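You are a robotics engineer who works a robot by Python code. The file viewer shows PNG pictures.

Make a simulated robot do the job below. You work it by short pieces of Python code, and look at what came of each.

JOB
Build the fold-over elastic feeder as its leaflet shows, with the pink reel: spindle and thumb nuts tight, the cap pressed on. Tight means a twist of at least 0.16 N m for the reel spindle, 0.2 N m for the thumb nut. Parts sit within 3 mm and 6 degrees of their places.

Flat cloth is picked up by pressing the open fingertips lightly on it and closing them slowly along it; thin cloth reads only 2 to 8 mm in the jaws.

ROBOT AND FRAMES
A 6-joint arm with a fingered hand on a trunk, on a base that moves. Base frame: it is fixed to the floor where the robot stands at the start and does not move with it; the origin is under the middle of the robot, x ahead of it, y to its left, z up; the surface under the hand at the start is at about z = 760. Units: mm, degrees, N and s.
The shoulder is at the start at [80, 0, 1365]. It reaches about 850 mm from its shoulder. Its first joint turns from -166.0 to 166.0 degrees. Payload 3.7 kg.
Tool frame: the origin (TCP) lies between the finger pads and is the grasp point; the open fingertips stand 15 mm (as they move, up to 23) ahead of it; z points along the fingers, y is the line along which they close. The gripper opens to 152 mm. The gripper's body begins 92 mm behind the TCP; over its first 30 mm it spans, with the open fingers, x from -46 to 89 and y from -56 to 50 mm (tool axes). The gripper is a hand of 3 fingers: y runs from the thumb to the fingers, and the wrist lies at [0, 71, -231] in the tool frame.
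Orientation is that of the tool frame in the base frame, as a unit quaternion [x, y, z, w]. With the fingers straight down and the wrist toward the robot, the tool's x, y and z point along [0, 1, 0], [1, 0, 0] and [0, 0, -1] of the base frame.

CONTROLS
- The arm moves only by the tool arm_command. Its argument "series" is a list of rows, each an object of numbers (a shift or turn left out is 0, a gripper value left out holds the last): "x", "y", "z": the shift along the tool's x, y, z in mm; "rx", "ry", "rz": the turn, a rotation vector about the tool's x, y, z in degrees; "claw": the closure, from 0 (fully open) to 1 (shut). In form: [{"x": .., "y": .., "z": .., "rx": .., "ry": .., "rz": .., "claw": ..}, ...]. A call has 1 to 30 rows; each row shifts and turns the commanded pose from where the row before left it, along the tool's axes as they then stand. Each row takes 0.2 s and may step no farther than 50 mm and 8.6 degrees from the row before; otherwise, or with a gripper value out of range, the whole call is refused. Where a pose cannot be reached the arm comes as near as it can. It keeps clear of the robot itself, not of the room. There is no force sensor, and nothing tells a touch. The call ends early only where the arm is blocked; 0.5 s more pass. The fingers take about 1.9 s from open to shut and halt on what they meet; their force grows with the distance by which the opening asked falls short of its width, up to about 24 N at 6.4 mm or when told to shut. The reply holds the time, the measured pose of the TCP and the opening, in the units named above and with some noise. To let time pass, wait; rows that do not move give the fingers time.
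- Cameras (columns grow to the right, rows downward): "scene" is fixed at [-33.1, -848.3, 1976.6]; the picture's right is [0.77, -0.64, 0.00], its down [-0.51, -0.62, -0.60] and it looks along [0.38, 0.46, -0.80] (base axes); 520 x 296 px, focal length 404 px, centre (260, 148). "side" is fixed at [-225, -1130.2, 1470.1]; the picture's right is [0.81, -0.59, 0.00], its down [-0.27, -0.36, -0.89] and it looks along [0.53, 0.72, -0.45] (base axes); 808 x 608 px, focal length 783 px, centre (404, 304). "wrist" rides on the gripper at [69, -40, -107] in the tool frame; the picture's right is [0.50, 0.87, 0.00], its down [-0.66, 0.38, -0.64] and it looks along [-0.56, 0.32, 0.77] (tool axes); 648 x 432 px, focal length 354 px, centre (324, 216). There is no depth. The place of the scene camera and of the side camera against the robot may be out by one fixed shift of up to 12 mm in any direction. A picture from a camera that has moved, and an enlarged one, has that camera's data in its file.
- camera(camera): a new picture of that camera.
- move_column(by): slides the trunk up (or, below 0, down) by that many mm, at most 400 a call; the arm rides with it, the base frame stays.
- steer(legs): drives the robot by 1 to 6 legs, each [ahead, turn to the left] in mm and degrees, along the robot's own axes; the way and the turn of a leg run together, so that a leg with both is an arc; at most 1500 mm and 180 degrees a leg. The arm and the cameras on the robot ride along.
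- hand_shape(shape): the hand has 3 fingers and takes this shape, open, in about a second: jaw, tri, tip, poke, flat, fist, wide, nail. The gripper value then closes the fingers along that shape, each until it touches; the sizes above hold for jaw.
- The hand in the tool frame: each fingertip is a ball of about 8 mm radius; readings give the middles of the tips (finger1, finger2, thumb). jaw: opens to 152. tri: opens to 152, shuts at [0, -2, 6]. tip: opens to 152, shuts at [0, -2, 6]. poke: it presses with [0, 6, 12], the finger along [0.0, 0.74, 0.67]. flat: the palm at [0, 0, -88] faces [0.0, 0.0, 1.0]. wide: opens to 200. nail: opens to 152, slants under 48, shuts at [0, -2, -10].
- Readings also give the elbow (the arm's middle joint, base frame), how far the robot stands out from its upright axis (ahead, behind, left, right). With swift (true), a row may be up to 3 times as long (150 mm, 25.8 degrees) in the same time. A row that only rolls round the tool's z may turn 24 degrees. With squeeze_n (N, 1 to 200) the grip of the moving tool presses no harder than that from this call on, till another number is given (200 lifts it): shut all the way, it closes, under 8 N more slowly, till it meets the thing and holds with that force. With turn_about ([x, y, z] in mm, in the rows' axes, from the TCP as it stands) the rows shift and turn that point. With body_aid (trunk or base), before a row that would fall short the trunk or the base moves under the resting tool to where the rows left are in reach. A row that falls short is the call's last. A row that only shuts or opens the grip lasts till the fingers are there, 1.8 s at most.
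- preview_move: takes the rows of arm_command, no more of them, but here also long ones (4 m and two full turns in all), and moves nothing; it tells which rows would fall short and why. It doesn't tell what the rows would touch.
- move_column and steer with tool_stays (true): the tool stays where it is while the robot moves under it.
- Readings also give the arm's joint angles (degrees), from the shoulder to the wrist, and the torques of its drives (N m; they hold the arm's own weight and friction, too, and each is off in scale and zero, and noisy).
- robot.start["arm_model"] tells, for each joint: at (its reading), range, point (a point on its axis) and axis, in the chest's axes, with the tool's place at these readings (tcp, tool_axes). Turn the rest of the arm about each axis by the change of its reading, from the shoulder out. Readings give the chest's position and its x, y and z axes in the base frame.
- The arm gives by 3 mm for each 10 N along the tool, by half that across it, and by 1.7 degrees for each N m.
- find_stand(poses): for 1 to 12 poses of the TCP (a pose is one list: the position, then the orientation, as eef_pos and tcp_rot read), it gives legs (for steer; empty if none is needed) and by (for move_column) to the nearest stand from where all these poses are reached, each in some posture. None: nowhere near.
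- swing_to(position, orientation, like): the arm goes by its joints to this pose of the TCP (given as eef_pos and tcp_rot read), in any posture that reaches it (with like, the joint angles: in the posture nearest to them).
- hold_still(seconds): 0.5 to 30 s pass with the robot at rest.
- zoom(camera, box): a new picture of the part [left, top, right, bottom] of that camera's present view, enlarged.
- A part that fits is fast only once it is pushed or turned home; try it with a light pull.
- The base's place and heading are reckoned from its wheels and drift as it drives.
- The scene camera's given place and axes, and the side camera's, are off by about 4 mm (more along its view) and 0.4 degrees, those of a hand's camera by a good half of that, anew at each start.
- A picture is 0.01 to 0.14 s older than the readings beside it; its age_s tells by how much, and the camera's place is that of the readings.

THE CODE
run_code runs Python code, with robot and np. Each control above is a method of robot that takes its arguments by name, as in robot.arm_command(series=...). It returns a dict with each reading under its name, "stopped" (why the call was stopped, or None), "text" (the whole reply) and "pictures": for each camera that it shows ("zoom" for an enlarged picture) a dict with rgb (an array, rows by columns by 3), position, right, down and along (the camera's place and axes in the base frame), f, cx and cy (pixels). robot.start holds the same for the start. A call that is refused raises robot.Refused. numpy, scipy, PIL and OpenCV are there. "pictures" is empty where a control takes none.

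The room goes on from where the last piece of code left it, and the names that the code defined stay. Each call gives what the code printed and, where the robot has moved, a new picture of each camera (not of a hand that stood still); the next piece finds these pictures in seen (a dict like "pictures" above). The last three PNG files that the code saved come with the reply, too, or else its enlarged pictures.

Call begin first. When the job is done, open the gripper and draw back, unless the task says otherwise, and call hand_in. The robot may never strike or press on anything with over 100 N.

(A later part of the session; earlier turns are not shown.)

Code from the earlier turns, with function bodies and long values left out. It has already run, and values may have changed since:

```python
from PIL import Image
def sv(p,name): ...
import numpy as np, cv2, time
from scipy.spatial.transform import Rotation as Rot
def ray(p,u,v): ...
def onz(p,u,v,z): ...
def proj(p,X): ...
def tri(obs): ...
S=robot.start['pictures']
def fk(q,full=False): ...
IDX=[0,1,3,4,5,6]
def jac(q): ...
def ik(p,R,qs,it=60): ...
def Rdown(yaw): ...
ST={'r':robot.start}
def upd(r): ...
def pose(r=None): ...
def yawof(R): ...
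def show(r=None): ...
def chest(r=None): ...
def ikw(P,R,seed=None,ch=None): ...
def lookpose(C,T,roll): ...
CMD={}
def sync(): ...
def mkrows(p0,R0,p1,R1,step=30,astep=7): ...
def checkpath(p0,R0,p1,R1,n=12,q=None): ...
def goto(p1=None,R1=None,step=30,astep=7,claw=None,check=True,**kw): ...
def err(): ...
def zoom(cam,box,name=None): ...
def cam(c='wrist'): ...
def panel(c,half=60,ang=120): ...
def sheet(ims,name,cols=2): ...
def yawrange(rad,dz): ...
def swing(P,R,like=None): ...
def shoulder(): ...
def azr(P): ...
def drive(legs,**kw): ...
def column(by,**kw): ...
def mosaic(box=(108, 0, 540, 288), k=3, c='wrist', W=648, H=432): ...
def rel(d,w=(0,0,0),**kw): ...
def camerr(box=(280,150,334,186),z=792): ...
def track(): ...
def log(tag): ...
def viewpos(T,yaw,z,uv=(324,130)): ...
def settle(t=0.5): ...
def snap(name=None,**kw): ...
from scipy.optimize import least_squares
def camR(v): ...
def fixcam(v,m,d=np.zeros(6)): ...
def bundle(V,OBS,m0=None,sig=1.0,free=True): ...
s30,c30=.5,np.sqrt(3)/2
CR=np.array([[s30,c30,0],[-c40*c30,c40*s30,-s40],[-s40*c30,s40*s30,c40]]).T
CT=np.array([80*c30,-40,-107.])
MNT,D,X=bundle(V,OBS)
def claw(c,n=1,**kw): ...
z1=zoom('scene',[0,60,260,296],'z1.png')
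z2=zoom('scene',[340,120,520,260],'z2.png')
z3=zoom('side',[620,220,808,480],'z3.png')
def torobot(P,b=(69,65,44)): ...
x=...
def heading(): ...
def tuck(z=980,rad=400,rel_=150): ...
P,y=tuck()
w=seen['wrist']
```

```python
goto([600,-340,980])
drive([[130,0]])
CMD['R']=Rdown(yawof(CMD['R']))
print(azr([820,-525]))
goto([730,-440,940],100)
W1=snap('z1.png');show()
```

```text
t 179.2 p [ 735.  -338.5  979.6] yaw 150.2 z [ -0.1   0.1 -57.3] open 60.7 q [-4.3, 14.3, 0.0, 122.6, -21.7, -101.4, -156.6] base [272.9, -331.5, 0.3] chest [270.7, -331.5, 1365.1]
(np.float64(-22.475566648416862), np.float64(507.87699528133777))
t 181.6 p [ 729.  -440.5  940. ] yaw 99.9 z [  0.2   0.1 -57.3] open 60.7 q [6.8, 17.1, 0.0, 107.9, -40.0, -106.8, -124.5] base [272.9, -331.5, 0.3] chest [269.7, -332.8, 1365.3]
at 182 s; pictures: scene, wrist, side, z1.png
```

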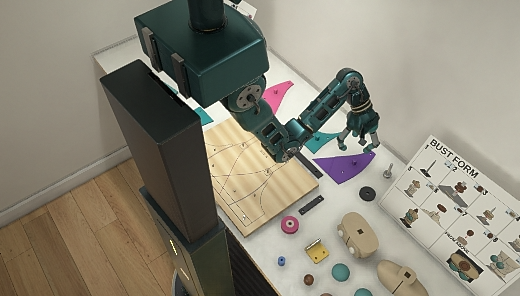

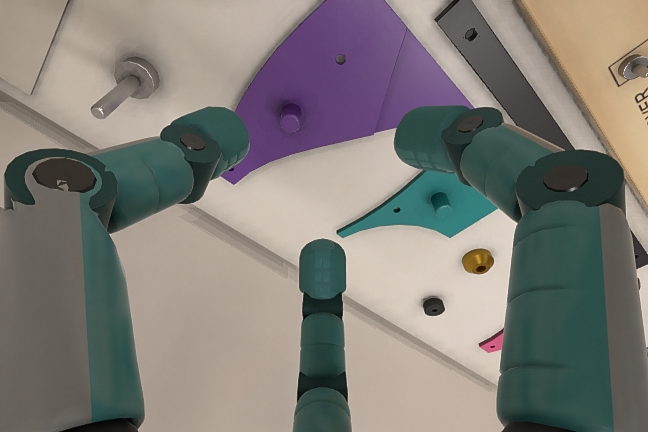

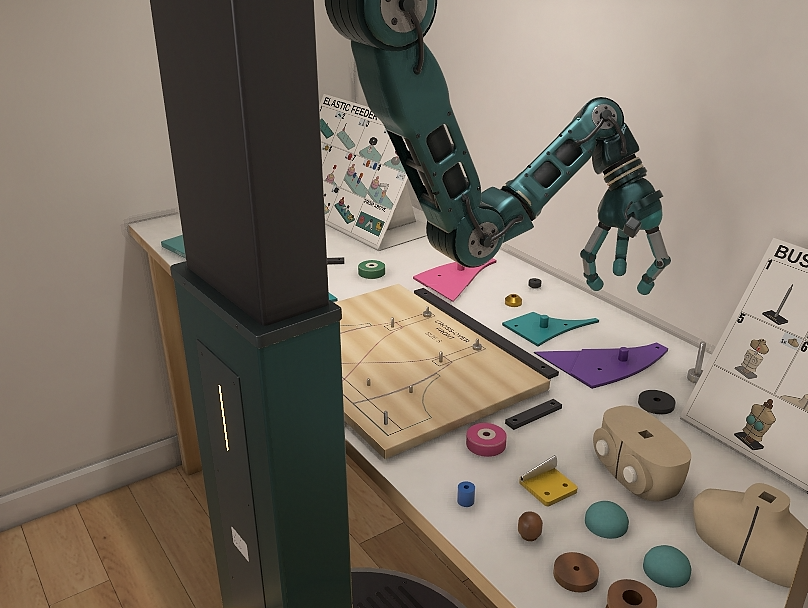

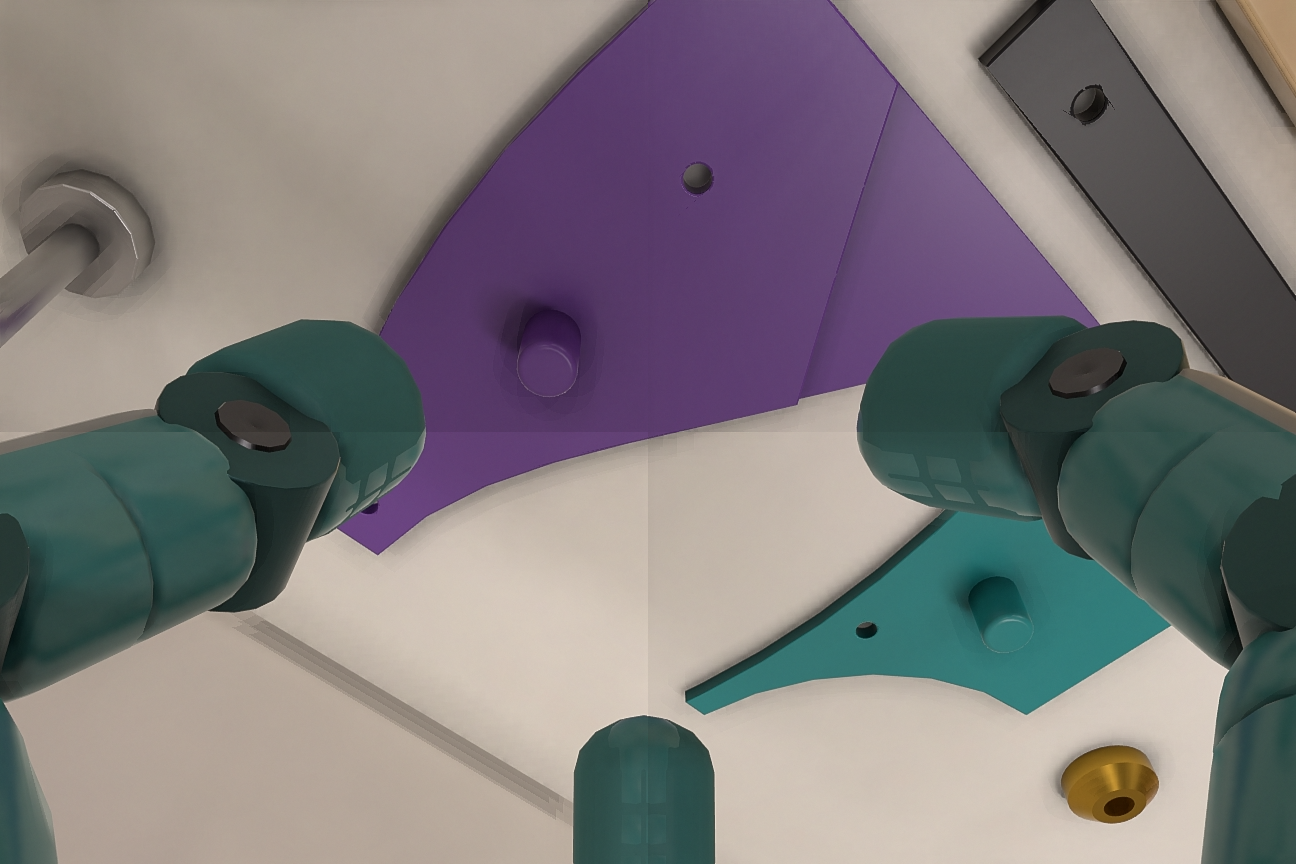

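```python
def FC(v): 
    if 'pose' not in v: v['pose']=pose()
    return fixcam(v,MNT)
def full(k=2,name=None):
    return snap(name,box=(0,0,648,432),k=k)
A1=FC(full(2,'z1.png'))
print(onz(A1,268,160,781),onz(A1,196,226,835),'foot',onz(A1,60,188,763),onz(A1,138,0,763),'wall',onz(A1,0,190,763),onz(A1,570,545,763))
column(40)
CMD['R']=Rdown(100)
goto([760,-470,980],85)
A2=FC(full(2,'z2.png'));show()
```

```text
[ 829.86 -539.6   781.  ] [ 831.63 -539.53  835.  ] foot [ 906.36 -603.12  763.  ] [ 815.63 -597.77  763.  ] wall [ 922.97 -621.58  763.  ] [ 952.35 -314.42  763.  ]
t 184.8 p [ 759.6 -471.9  979.3] yaw 85.1 z [  0.2   0.1 -57.3] open 60.7 q [10.0, 25.1, 0.0, 94.7, -42.6, -109.6, -113.2] base [272.9, -331.5, 0.3] chest [270.7, -332.3, 1404.5]
at 185 s; pictures: scene, wrist, side, z1.png, z2.png
```

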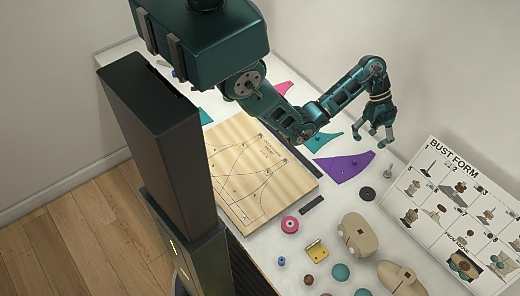

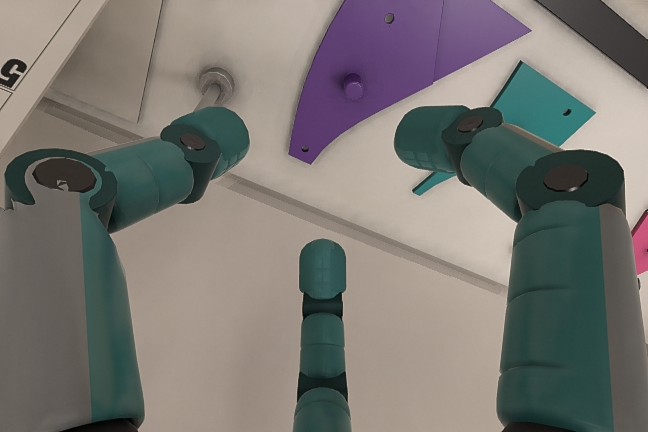

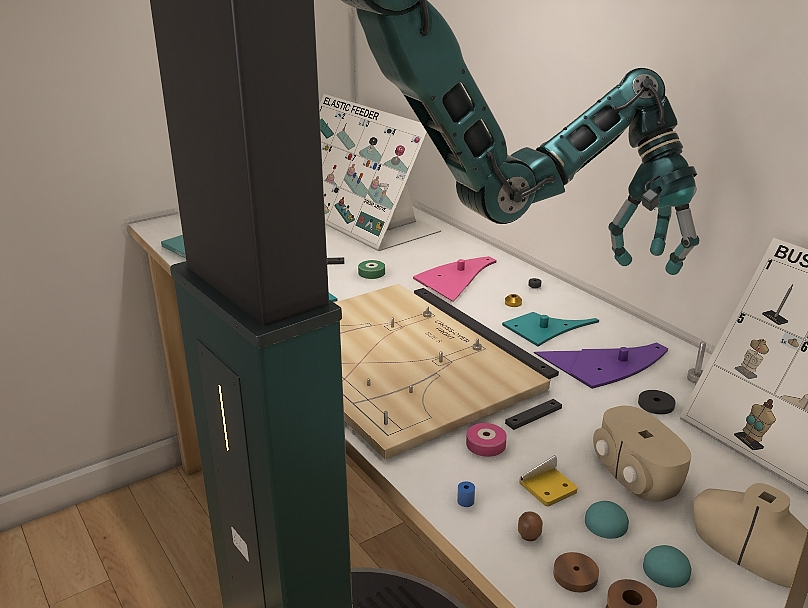

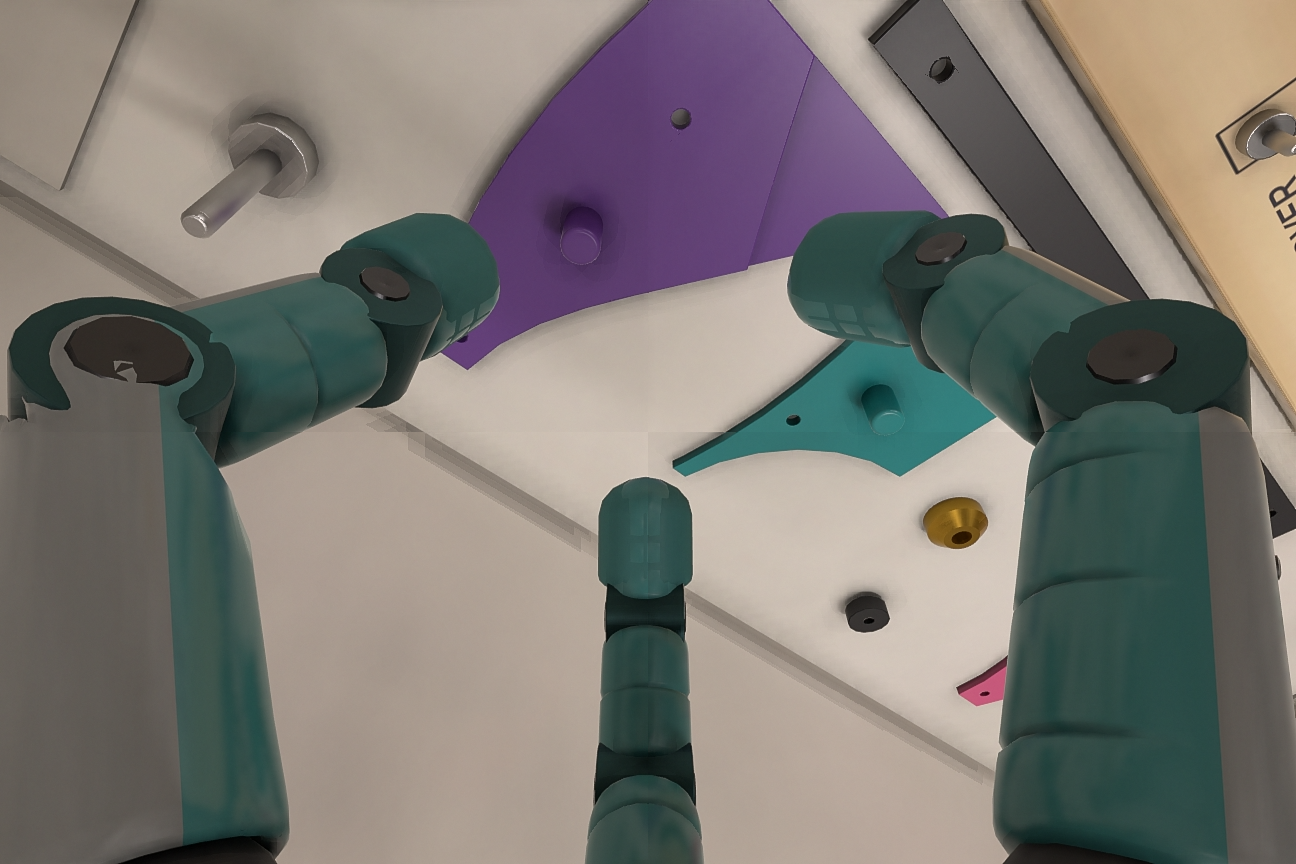

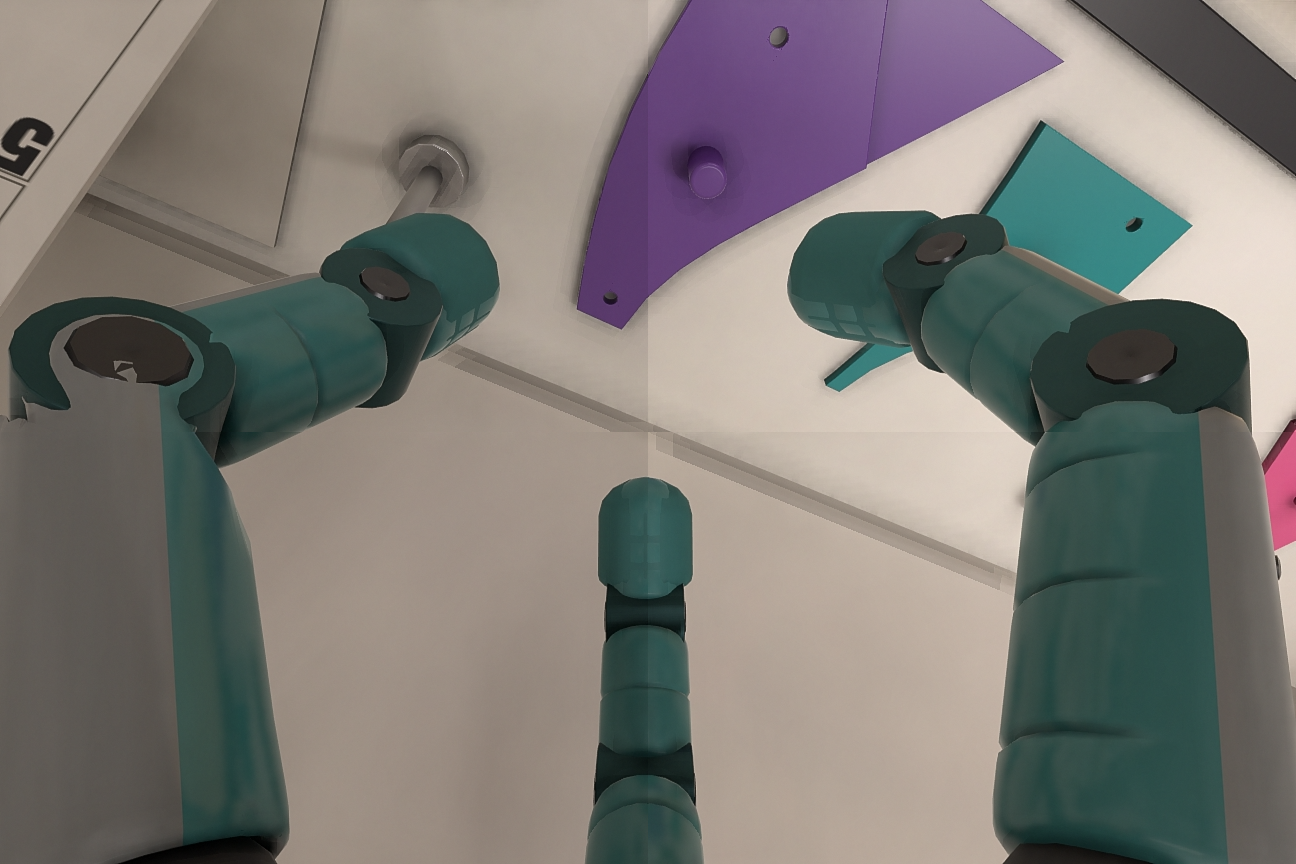

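```python
from scipy.ndimage import map_coordinates, gaussian_filter
from PIL import ImageDraw
def circ(c,r,n=72,a0=0,a1=360,R=None):
    a=np.radians(np.linspace(a0,a1,n,endpoint=(a1-a0)<360)); P=np.c_[r*np.cos(a),r*np.sin(a),0*a]
    if R is not None: P=P@R.T
    return np.array(c,float)+P
def overlay(v,curves,name=None,crop=None,scale=1,col=(0,255,0),pts=()):
    im=Image.fromarray(v['rgb'])
    if crop is not None: im=im.crop(tuple(int(c) for c in crop)); o=np.array([int(crop[0]),int(crop[1])])
    else: o=np.zeros(2)
    if scale!=1: im=im.resize((int(im.size[0]*scale),int(im.size[1]*scale)),Image.BICUBIC)
    d=ImageDraw.Draw(im)
    for c in curves:
        uv=(proj(v,np.atleast_2d(c))-o)*scale
        for u in uv: d.ellipse([u[0]-.7,u[1]-.7,u[0]+.7,u[1]+.7],fill=col)
    for u in pts:
        u=(np.array(u)-o)*scale; d.point([u[0],u[1]],fill=(255,255,0))
    if name: im.save(name)
    return im
def edges(v,uv,nrm,w,sg=1.0):
    if '_g' not in v or v['_g'][0]!=sg: v['_g']=(sg,[gaussian_filter(v['rgb'][...,k].astype(np.float32),sg) for k in range(3)])
    t=np.arange(-w,w+.01,.25); P=uv[:,None,:]+t[None,:,None]*nrm[:,None,:]
    prof=np.array([map_coordinates(g,[P[...,1]-.5,P[...,0]-.5],order=1,mode='nearest') for g in v['_g'][1]])
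    gr=np.linalg.norm(np.gradient(prof,axis=2),axis=0)*4
    gr2=gr*np.exp(-0.5*(t/(w*0.9))**2)
    i=gr2.argmax(1); H,W=v['rgb'].shape[:2]
    ok=(i>0)&(i<len(t)-1)&(uv[:,0]>2)&(uv[:,1]>2)&(uv[:,0]<W-2)&(uv[:,1]<H-2)
    return uv+t[i][:,None]*nrm,gr[np.arange(len(i)),i]*ok
def fitcirc(v,c,r,a0=0,a1=360,w=(10,5,3),fixr=False,thr=1.5,n=90,mask=None):
    c=np.array(c,float)
    for ww in w:
        P=circ(c,r,n,a0,a1);uv=proj(v,P);tg=proj(v,circ(c,r,n,a0+.5,a1+.5))-uv;nr=np.c_[tg[:,1],-tg[:,0]];nr/=np.linalg.norm(nr,axis=1)[:,None]
        e,s=edges(v,uv,nr,ww);k=s>thr
        if mask is not None: k&=mask(e)
        Q=np.array([onz(v,*u,c[2])[:2] for u in e[k]])
        f=lambda x:(np.linalg.norm(Q-x[:2],axis=1)-(r if fixr else x[2]))
        so=least_squares(f,[c[0],c[1],r],loss='cauchy',f_scale=0.12)
        c[:2]=so.x[:2]
        if not fixr: r=so.x[2]
    return c,r,float(np.mean(abs(so.fun)<0.2)*k.mean()),e[k]
print(tri([(A1,268,161),(A2,430,170)]), tri([(A1,681,118),(A2,779,36)]),tri([(A1,62,189),(A2,275,246)]))
cc,rr,qq,e=fitcirc(A1,onz(A1,268,160,779),14);print(cc,rr,qq)
overlay(A1,[circ(cc,rr)],'z1.png',crop=(160,90,340,250),scale=4,pts=e)
TOOLCAM=dict(position=CT+MNT[:3],f=707,cx=648,cy=432);Rc=CR@Rot.from_rotvec(np.radians(MNT[3:])).as_matrix();TOOLCAM.update(right=Rc[:,0],down=Rc[:,1],along=Rc[:,2])
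for uv in [(1131,354),(941,247),(790,285)]:
    o,d=ray(TOOLCAM,*uv); n=np.array([0.5,-c30,0]); off=10 if uv[0]>800 else 0; P=o+d*(off-o@n)/(d@n); print(P@[c30,.5,0],P[2])
# leaflet edge
for uv in [(218,0),(0,305)]:
    o,d=ray(A2,*uv); P=o+d*(-597-o[1])/d[1]; print('edge',P)
```

```text
(array([ 825.33, -539.43,  788.09]), [1.34, 1.34]) (array([ 721.14, -431.61,  776.13]), [0.3, 0.3]) (array([ 903.5 , -601.69,  766.01]), [0.52, 0.52])
[ 831.57 -539.52  779.  ] 13.991935603222643 0.6777777777777778
62.40279277775599 -47.450591554129495
53.757256823583205 -14.238483785903028
31.096148364155134 11.537023768040257
edge [ 770.64 -597.    858.27]
edge [ 815.77 -597.    952.89]
at 185 s; pictures: z1.png
```

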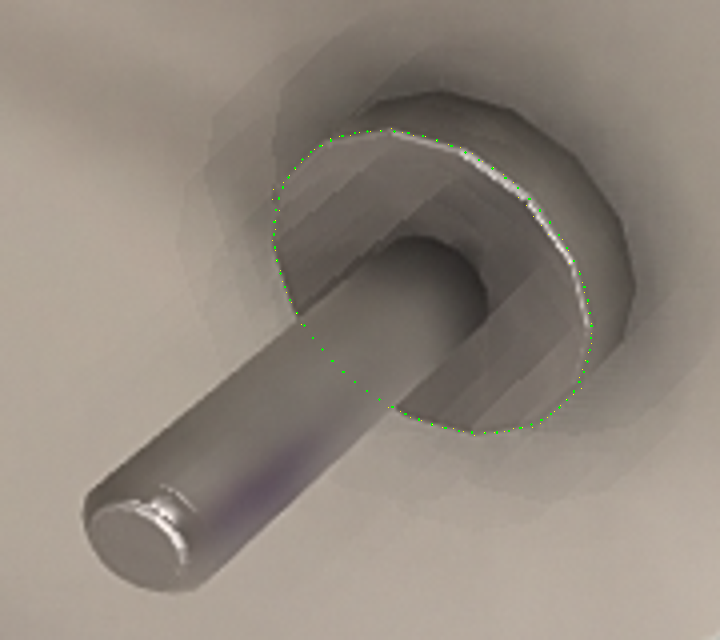

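```python
claw(0.55)
goto([780,-500,900],90); A3=FC(snap('z1.png',box=(0,0,432,288)))
goto([830,-490,880],75); A4=FC(snap('z2.png',box=(0,0,432,288)));show()
```

```text
t 188.6 p [ 830.5 -489.1  879.9] yaw 75.1 z [ -0.1   0.  -57.3] open 68.3 q [10.8, 40.6, 0.0, 44.5, -39.8, -89.2, -83.3] base [272.9, -331.5, 0.3] chest [270.9, -332.2, 1404.5]
at 189 s; pictures: scene, wrist, side, z1.png, z2.png
```

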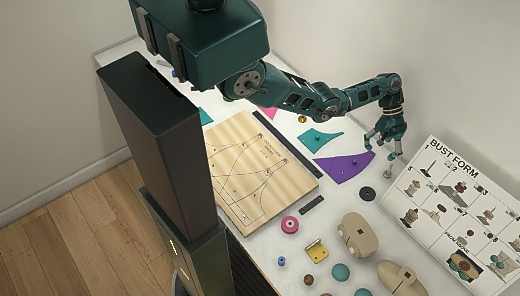

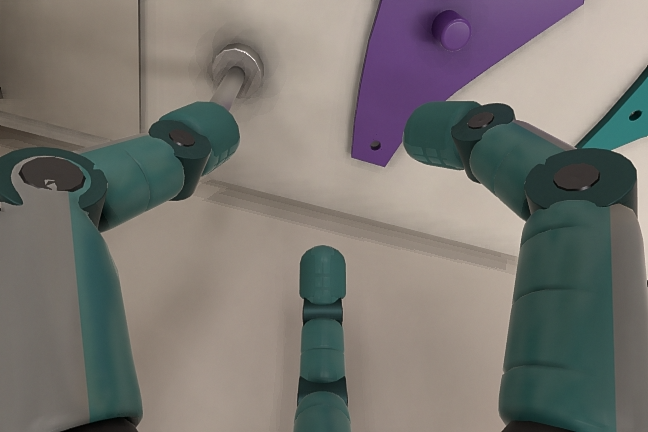

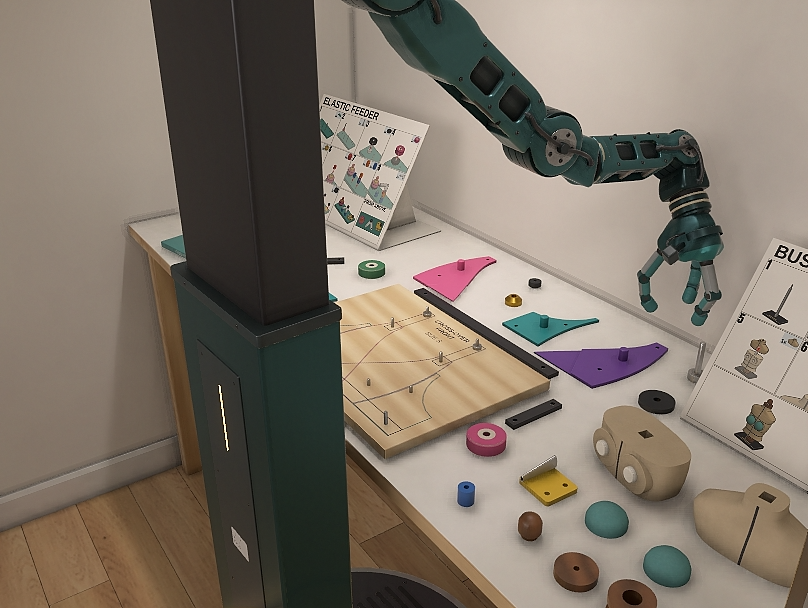

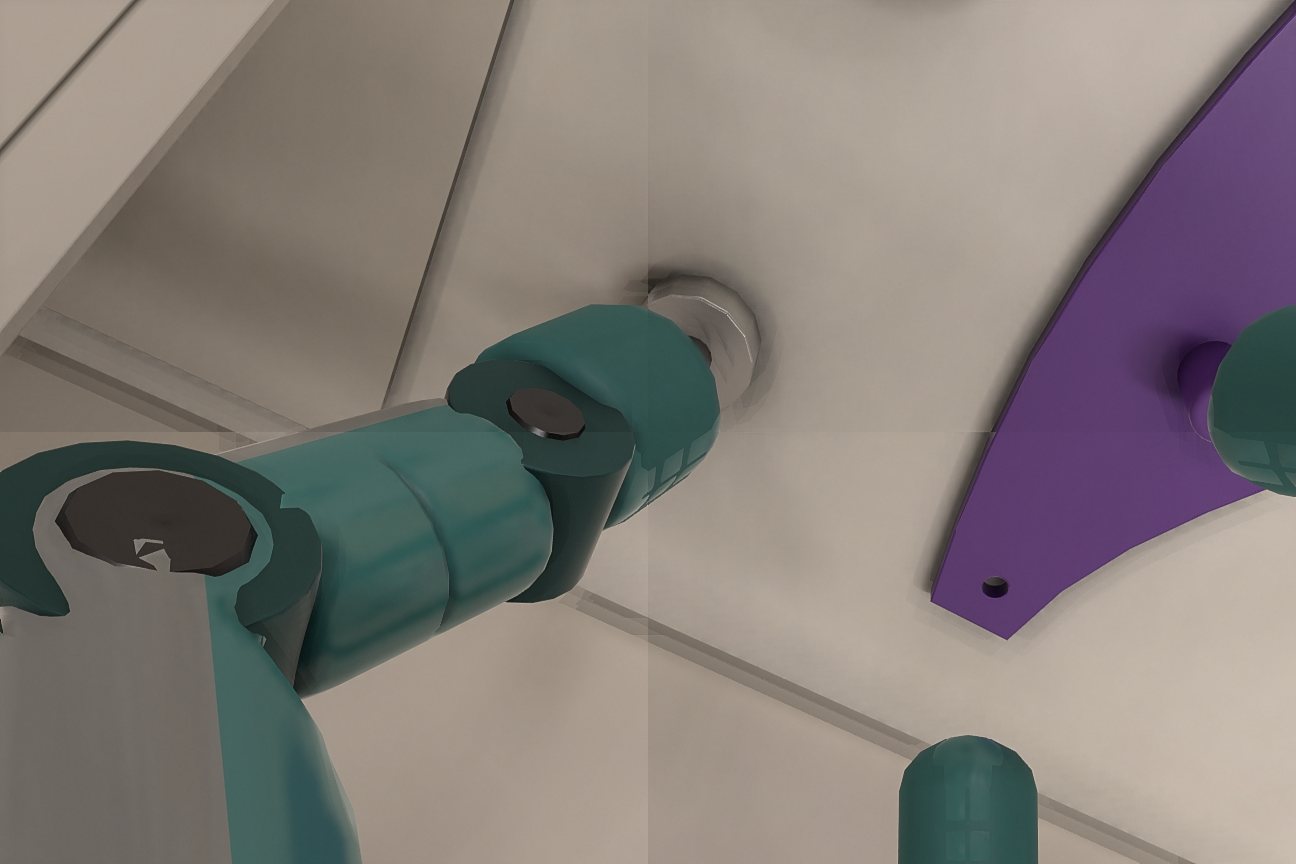

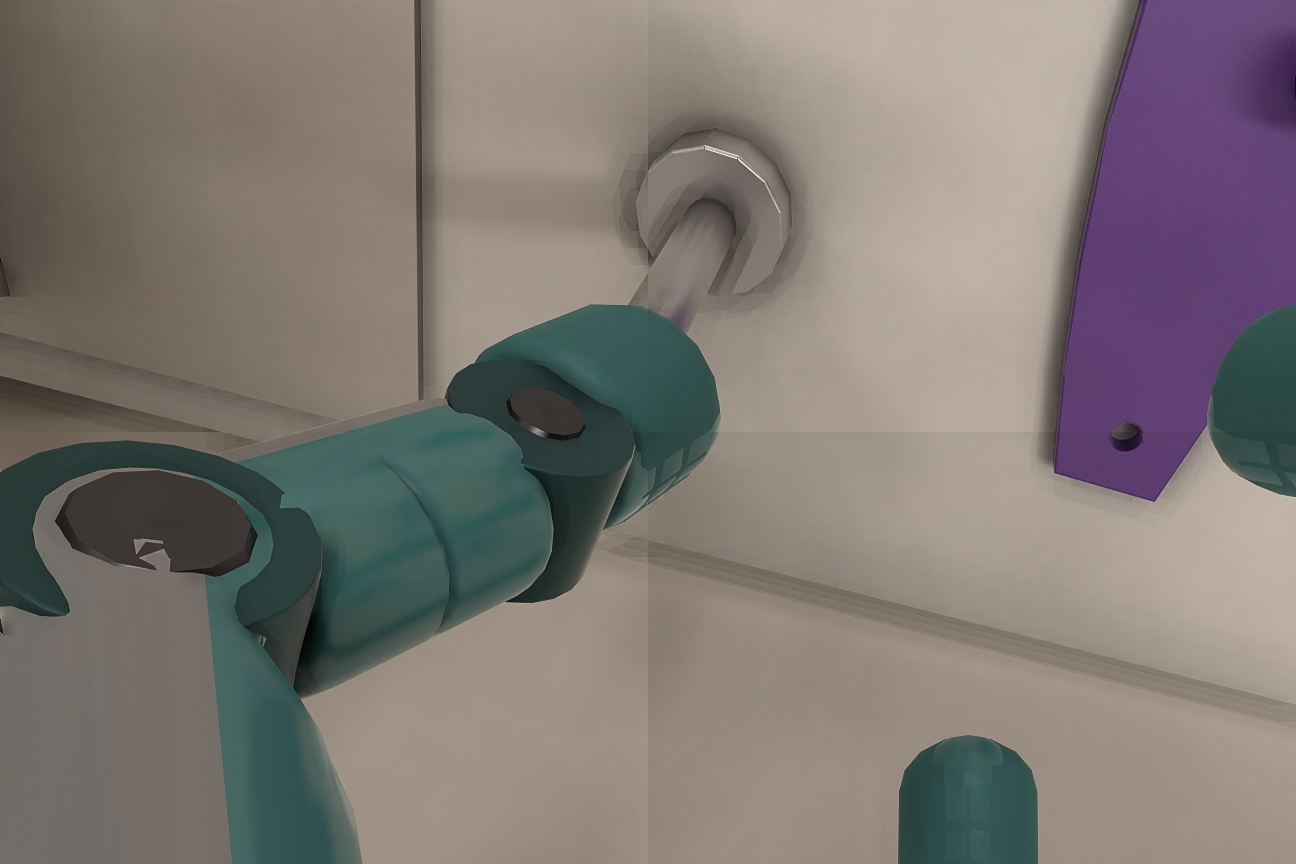

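```python
print('purple corner',tri([(A1,468,369),(A2,622,329),(A3,1007,639),(A4,1155,501)]),tri([(A2,610,297),(A3,995,587),(A4,1127,436)]))
def towards(v,c):
    d=np.array(v['position'])[:2]-np.array(c)[:2]; return np.degrees(np.arctan2(d[1],d[0]))
for z in (775,779,783):
    out=[]
    for v,uv in ((A1,(268,160)),(A4,(709,221))):
        c0=onz(v,*uv,z);a=towards(v,c0); out.append(fitcirc(v,c0,14,a-150,a+150,w=(6,4,3))[:3])
    print(z,out)
ims=[]
c=np.array([831.0,-539.5,0])
for v in (A1,A4):
    uv=proj(v,c+[0,0,790]);s=110*v['f']/707
    ims.append(overlay(v,[circ(c+[0,0,779],14),circ(c+[0,0,763],14),circ(c+[0,0,779],5),circ(c+[0,0,835],4)],crop=(uv[0]-s,uv[1]-s,uv[0]+s,uv[1]+s),scale=300/s).resize((600,600)))
sheet(ims,'z1.png')
uv=proj(S['side'],[812,-528,830]);zoom('side',[uv[0]-67,uv[1]-50,uv[0]+67,uv[1]+50],'z2.png')
```

```text
purple corner (array([ 875.6 , -430.73,  766.11]), [0.19, 0.47, 0.46, 0.49]) (array([ 859.31, -444.56,  768.79]), [0.53, 0.49, 0.62])
775 [(array([ 834.02, -540.22,  775.  ]), np.float64(14.202156367481471), 0.7444444444444445), (array([ 834.42, -540.61,  775.  ]), np.float64(14.091751552481805), 0.8)]
779 [(array([ 831.56, -539.51,  779.  ]), np.float64(13.998635396477175), 0.7777777777777778), (array([ 832.88, -540.05,  779.  ]), np.float64(13.827633134468899), 0.7777777777777778)]
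783 [(array([ 829.1 , -538.81,  783.  ]), np.float64(13.788982869969256), 0.7888888888888889), (array([ 831.33, -539.49,  783.  ]), np.float64(13.563106370999153), 0.8111111111111111)]
at 189 s; pictures: z1.png, z2.png
```

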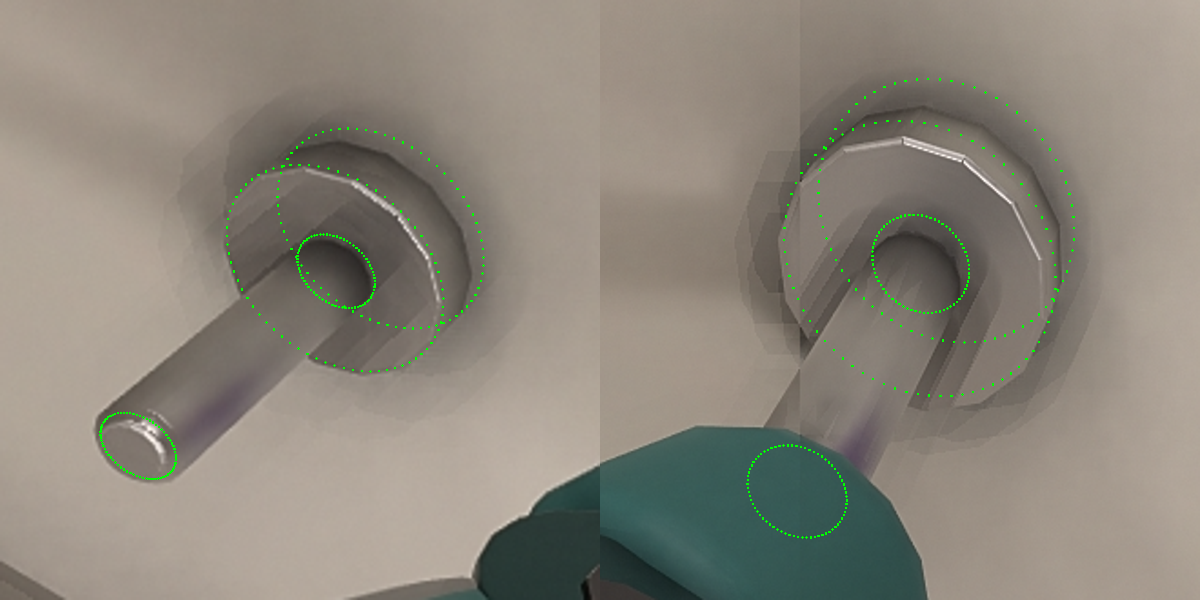

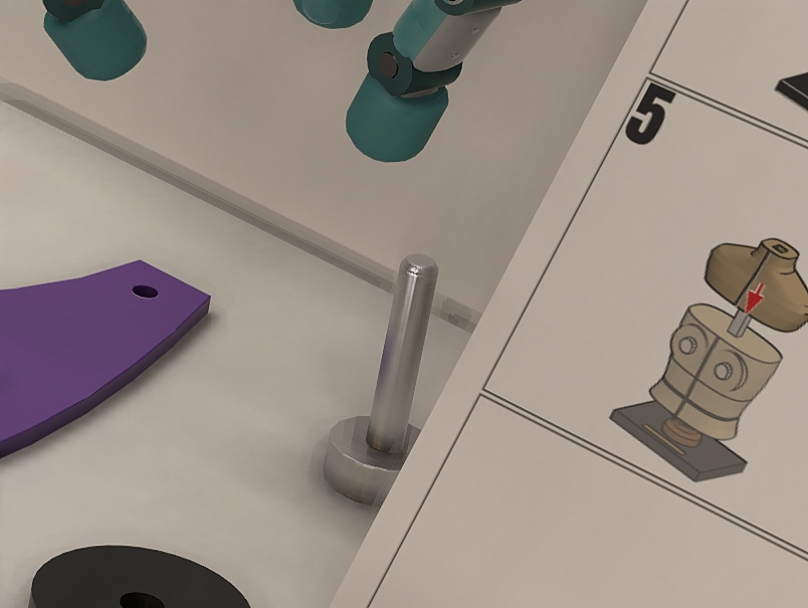

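```python
SP=np.array([834.7,-540.7,0])
def col_stay(by):
    p,R=CMD['p'].copy(),CMD['R'].copy()
    r=upd(robot.move_column(by=by,tool_stays=True)); 
    if r.get('stopped'): sync()
    print('col',r['chest position'],err())
    return r
def sidez(P,name,s=67,c='side',off=(0,0,0)):
    uv=proj(S[c],np.array(P)+off); W,H=(808,608) if c=='side' else (520,296)
    h=s*H/W; u=np.clip(uv[0],s,W-s);v=np.clip(uv[1],h,H-h)
    return zoom(c,[u-s,v-h,u+s,v+h],name)
claw(0.65)
d=np.array([np.cos(np.radians(126)),np.sin(np.radians(126)),0])
goto(SP+45*d+[0,0,880],75)
col_stay(-70)
goto(SP+45*d+[0,0,830],72)
col_stay(-55)
goto(SP+45*d+[0,0,795],67);settle();show();print(err())
sidez([800,-520,880],'z1.png',s=130)
```

```text
col [271.1, -332.0, 1334.2] (array([-0.85, -1.51,  1.2 ]), array([0.01, 0.11, 0.07]))
col [270.6, -331.1, 1281.3] (array([-1.65, -0.21,  0.6 ]), array([0.02, 0.11, 0.05]))
t 195.8 p [ 807.4 -506.5  796.3] yaw 67.3 z [ -0.1   0.1 -57.3] open 52.6 q [13.3, 36.9, 0.0, 60.0, -40.2, -101.8, -86.9] base [272.9, -331.5, 0.3] chest [270.7, -331.1, 1281.3]
(array([-0.85, -2.21,  1.3 ]), array([0.14, 0.09, 0.27]))
at 196 s; pictures: scene, wrist, side, z1.png
```

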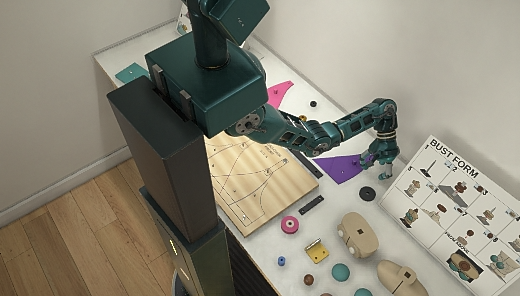

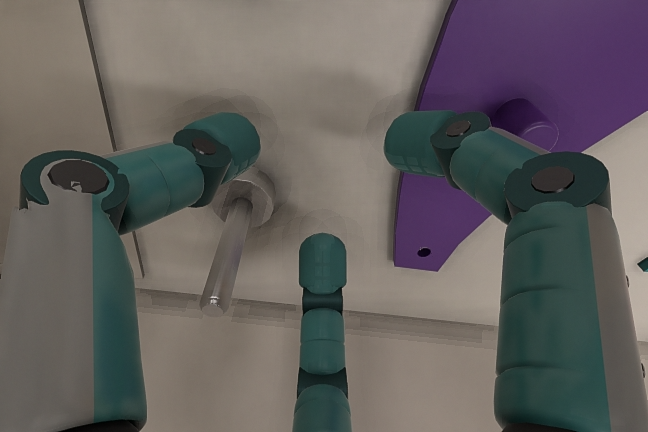

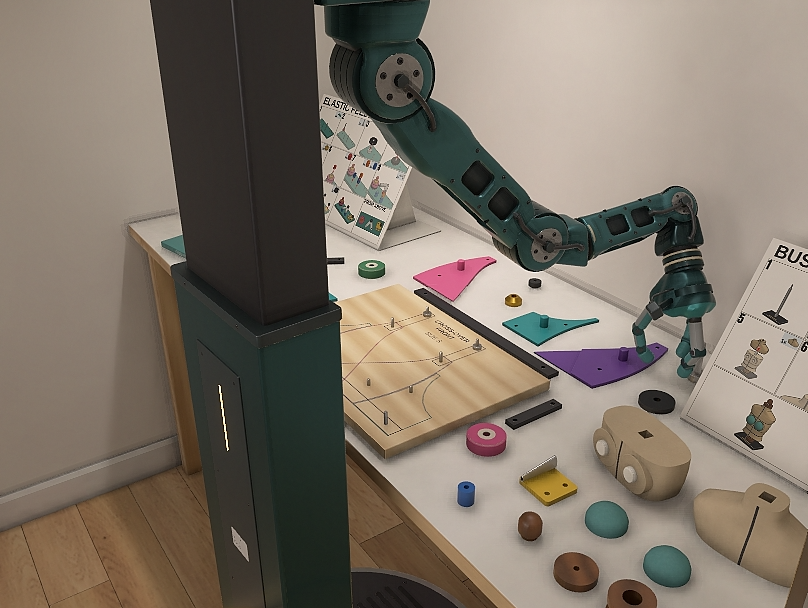

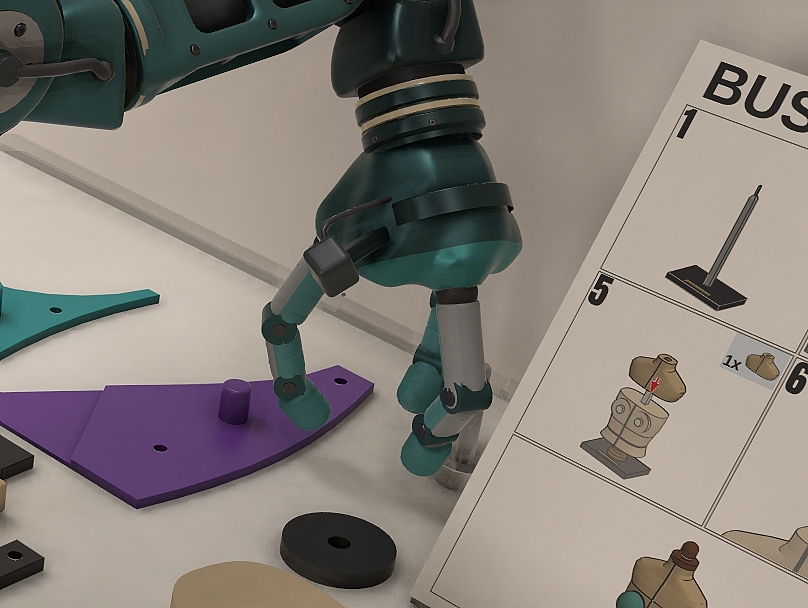

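```python
CMD['p']=CMD['p']+[-0.7,-1.5,1.0]
goto(SP+20*d+[0,0,792],step=8);settle();print(err())
goto(SP+[0,0,790],step=6);settle();print(err())
sidez([800,-520,880],'z1.png',s=130)
A5=FC(snap('z2.png',box=(216,72,432,360)))
```

```text
(array([-0.14,  0.22, -0.9 ]), array([ 0.11, -0.02,  0.16]))
(array([ 0.5,  0. , -1.4]), array([ 0.11, -0.02,  0.16]))
at 200 s; pictures: scene, wrist, side, z1.png, z2.png
```

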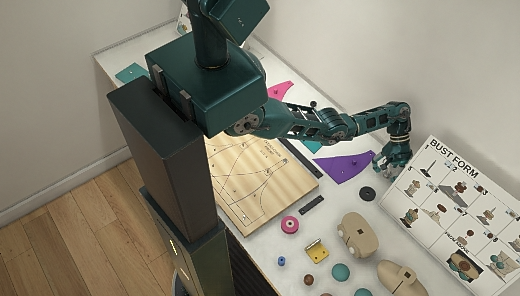

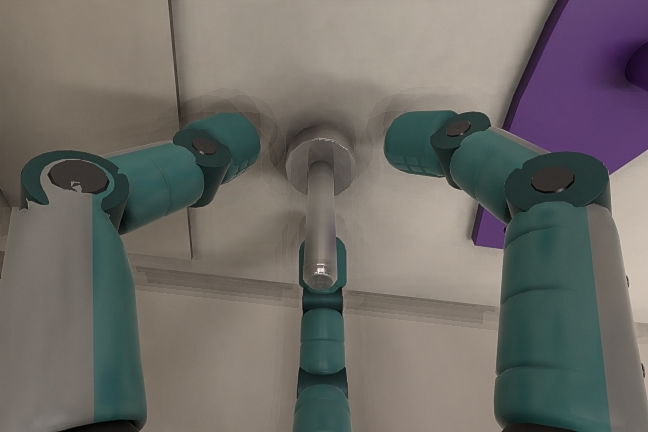

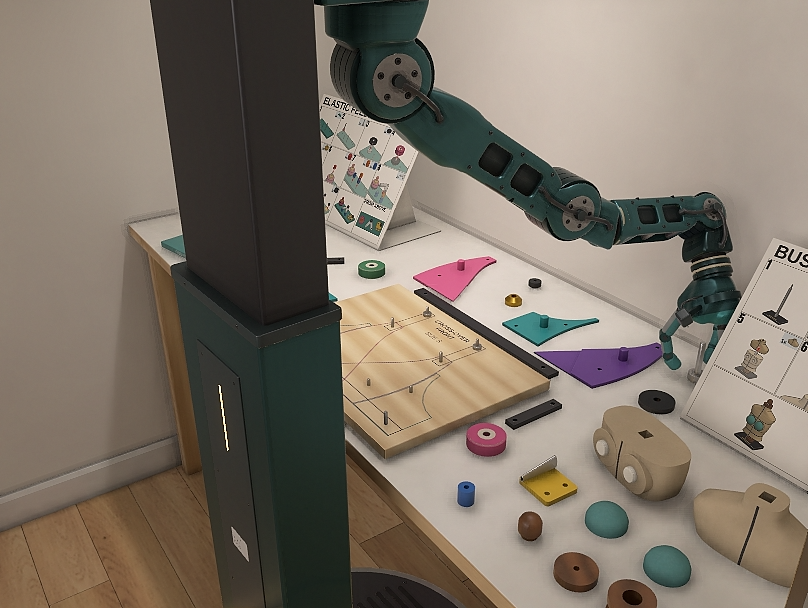

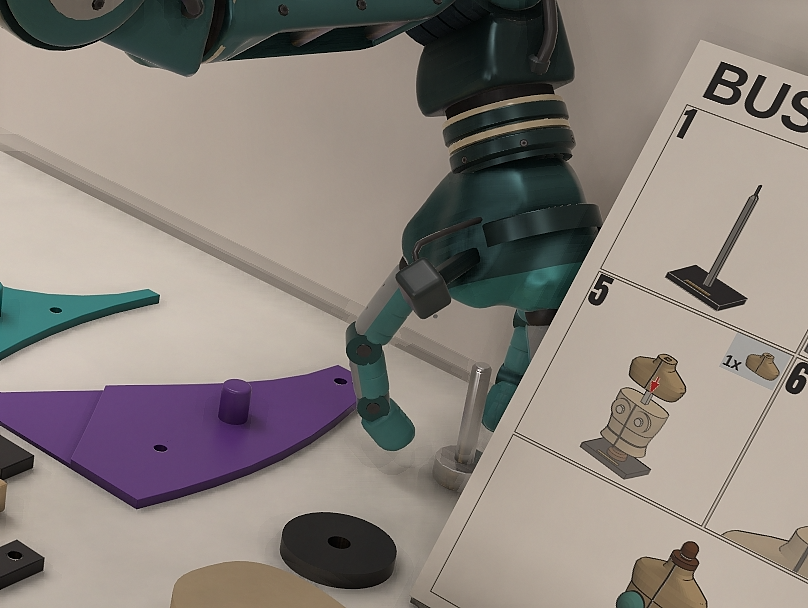

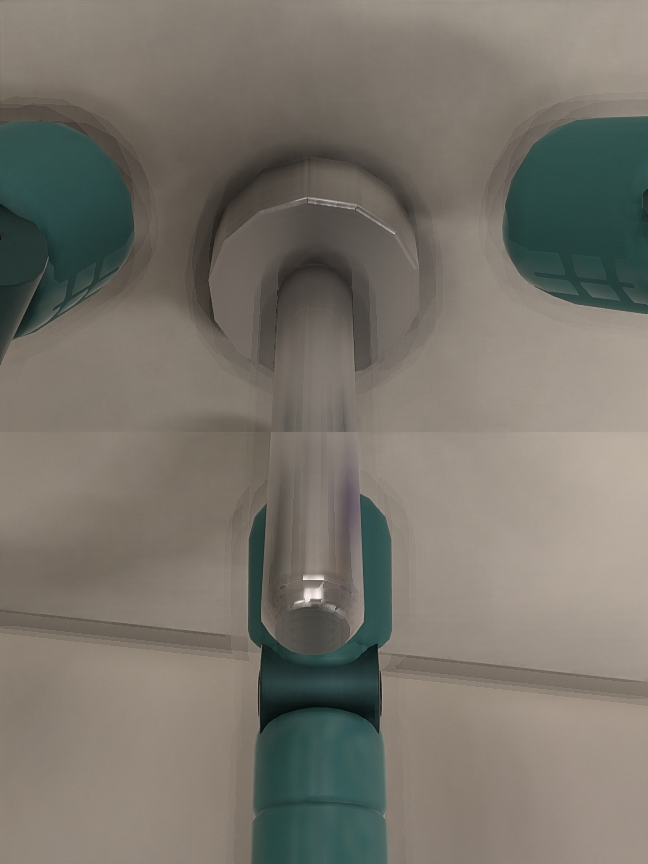

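```python
for z in (771,773,775,777):
    c0=onz(A5,314,286,z);a=towards(A5,c0); print(fitcirc(A5,c0,14,a-150,a+150,w=(8,4,3))[:3])
def tips(): return np.array(ST['r']['fingertips'])
def avg(n=4):
    T=[];
    for i in range(n): r=settle();T.append(r['joint torques'])
    return np.mean(T,0)
def logz(tag=''):
    t=avg(3);print(tag,'cmd z %.1f'%CMD['p'][2],'err',err()[0],'tipz',tips()[:,2],'tq',t)
logz()
for z in (784,782,780,779,778,777):
    goto([SP[0],SP[1],z],step=3);logz()
A6=FC(snap('z1.png',box=(108,72,540,216)))
sidez([800,-520,790],'z2.png',s=67)
```

```text
(array([ 836.09, -540.65,  771.  ]), np.float64(14.610773058838554), 0.7444444444444445)
(array([ 834.81, -540.81,  773.  ]), np.float64(14.378440470922861), 0.7333333333333333)
(array([ 833.52, -540.96,  775.  ]), np.float64(14.146131607841749), 0.7444444444444445)
(array([ 832.24, -541.1 ,  777.  ]), np.float64(13.92657702218042), 0.8)
 cmd z 790.0 err [ 0.4  0.1 -1.4] tipz [6.5 5.5 6.7] tq [-1.94 13.21  1.08  4.17 -0.84 -0.4  -0.  ]
 cmd z 784.0 err [-0.5 -0.6  0.1] tipz [6.5 5.5 6.7] tq [-1.8  13.02  0.91  4.19 -0.84 -0.43 -0.  ]
 cmd z 782.0 err [ 1.  -0.6  0.7] tipz [6.5 5.5 6.7] tq [-1.82 13.23  0.82  4.33 -0.79 -0.41 -0.02]
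 cmd z 780.0 err [ 0.2 -1.2  0.8] tipz [6.5 5.5 6.7] tq [-1.86 13.58  0.98  3.79 -0.86 -0.45 -0.04]
 cmd z 779.0 err [ 0.5 -0.1 -0.3] tipz [6.5 5.5 6.7] tq [-1.67 13.46  0.99  4.01 -0.83 -0.43 -0.  ]
 cmd z 778.0 err [-0.7  0.1 -0.6] tipz [6.5 5.5 6.7] tq [-1.99 12.94  0.81  3.85 -0.82 -0.43 -0.02]
 cmd z 777.0 err [-2.1  0.6 -0.3] tipz [6.5 5.5 6.7] tq [-1.81 13.18  0.68  4.04 -0.82 -0.49  0.03]
at 214 s; pictures: scene, wrist, side, z1.png, z2.png
```

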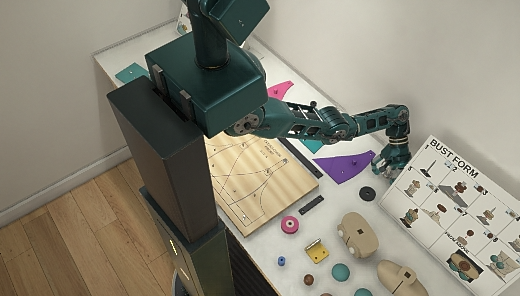

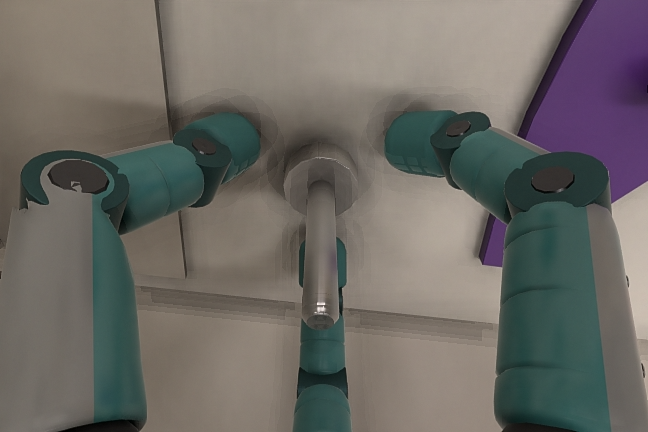

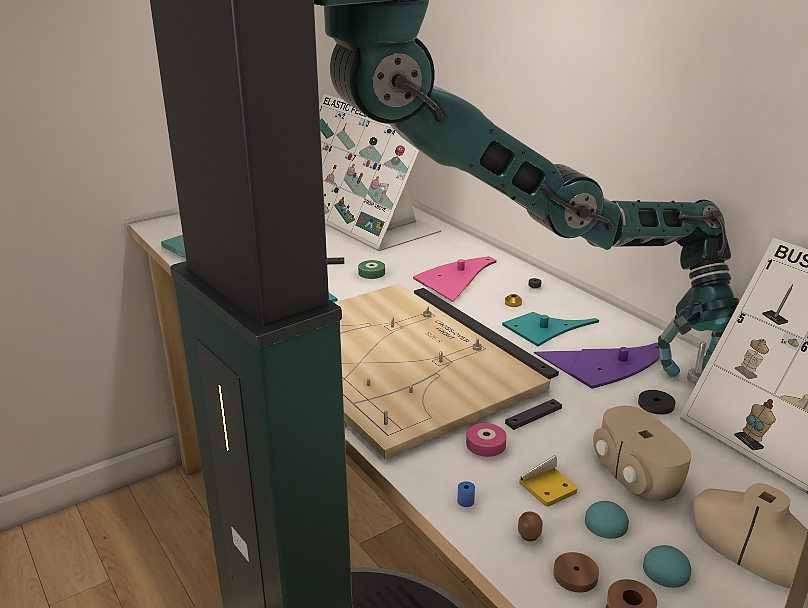

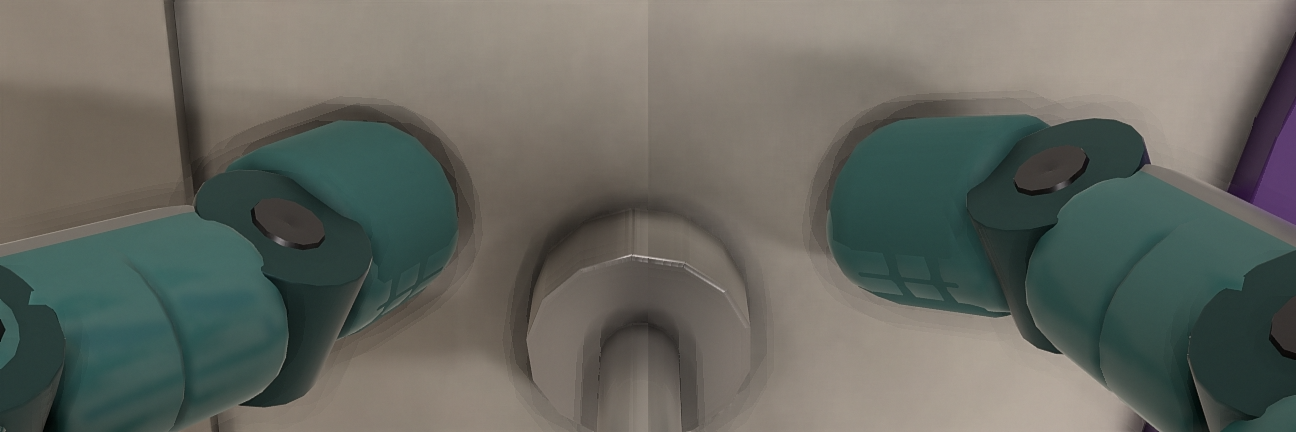

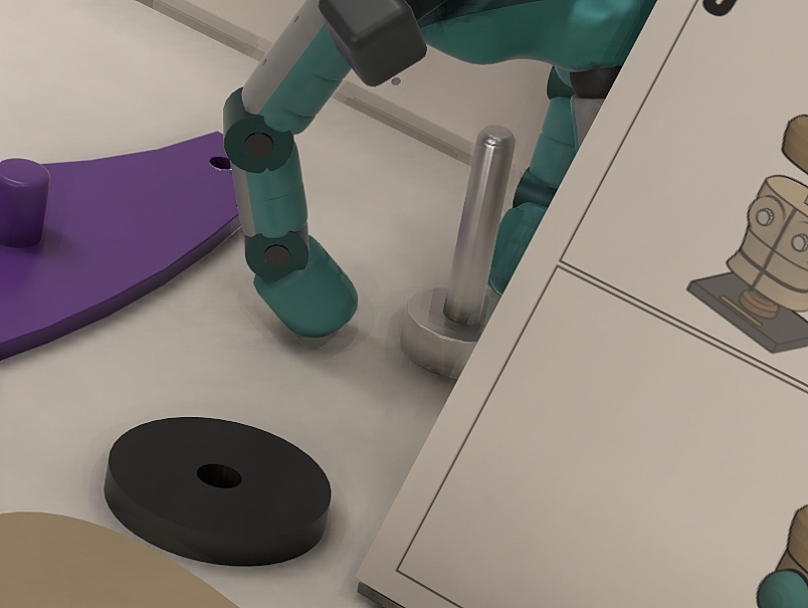

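```python
def wrench(dt):
    # force of the surroundings on the tool (base axes), from the change in drive torques
    q=np.array(ST['r']['joint angles']);p,R,J=jac(q);J=J.copy();J[:3]/=1000
    c,CA=chest();sg=np.array([.25,.2,.3,.05,.04,.04])
    A=-J.T/sg[:,None];b=np.array(dt)[IDX]/sg
    F=np.linalg.lstsq(A[:,:3],b,rcond=None)[0]
    return CA@F
t0=avg(6)
for z in (776,775,774,773,772):
    goto([SP[0],SP[1],z],step=3);t=avg(3);F=wrench(t-t0);print(z,err()[0],tips()[:,2],t-t0,'F',F)
    if F[2]>2.5: break
```

```text
776 [-0.4  0.5  0. ] [6.5 5.5 6.7] [-0.18  0.22 -0.1  -0.04  0.02 -0.01 -0.02] F [-0.01 -0.26 -0.46]
775 [-1.4 -0.7  1.4] [6.5 5.5 6.7] [ 0.38 -1.95  0.01 -0.04  0.08 -0.08 -0.01] F [0.58 0.45 3.  ]
at 221 s; pictures: scene, wrist, side
```

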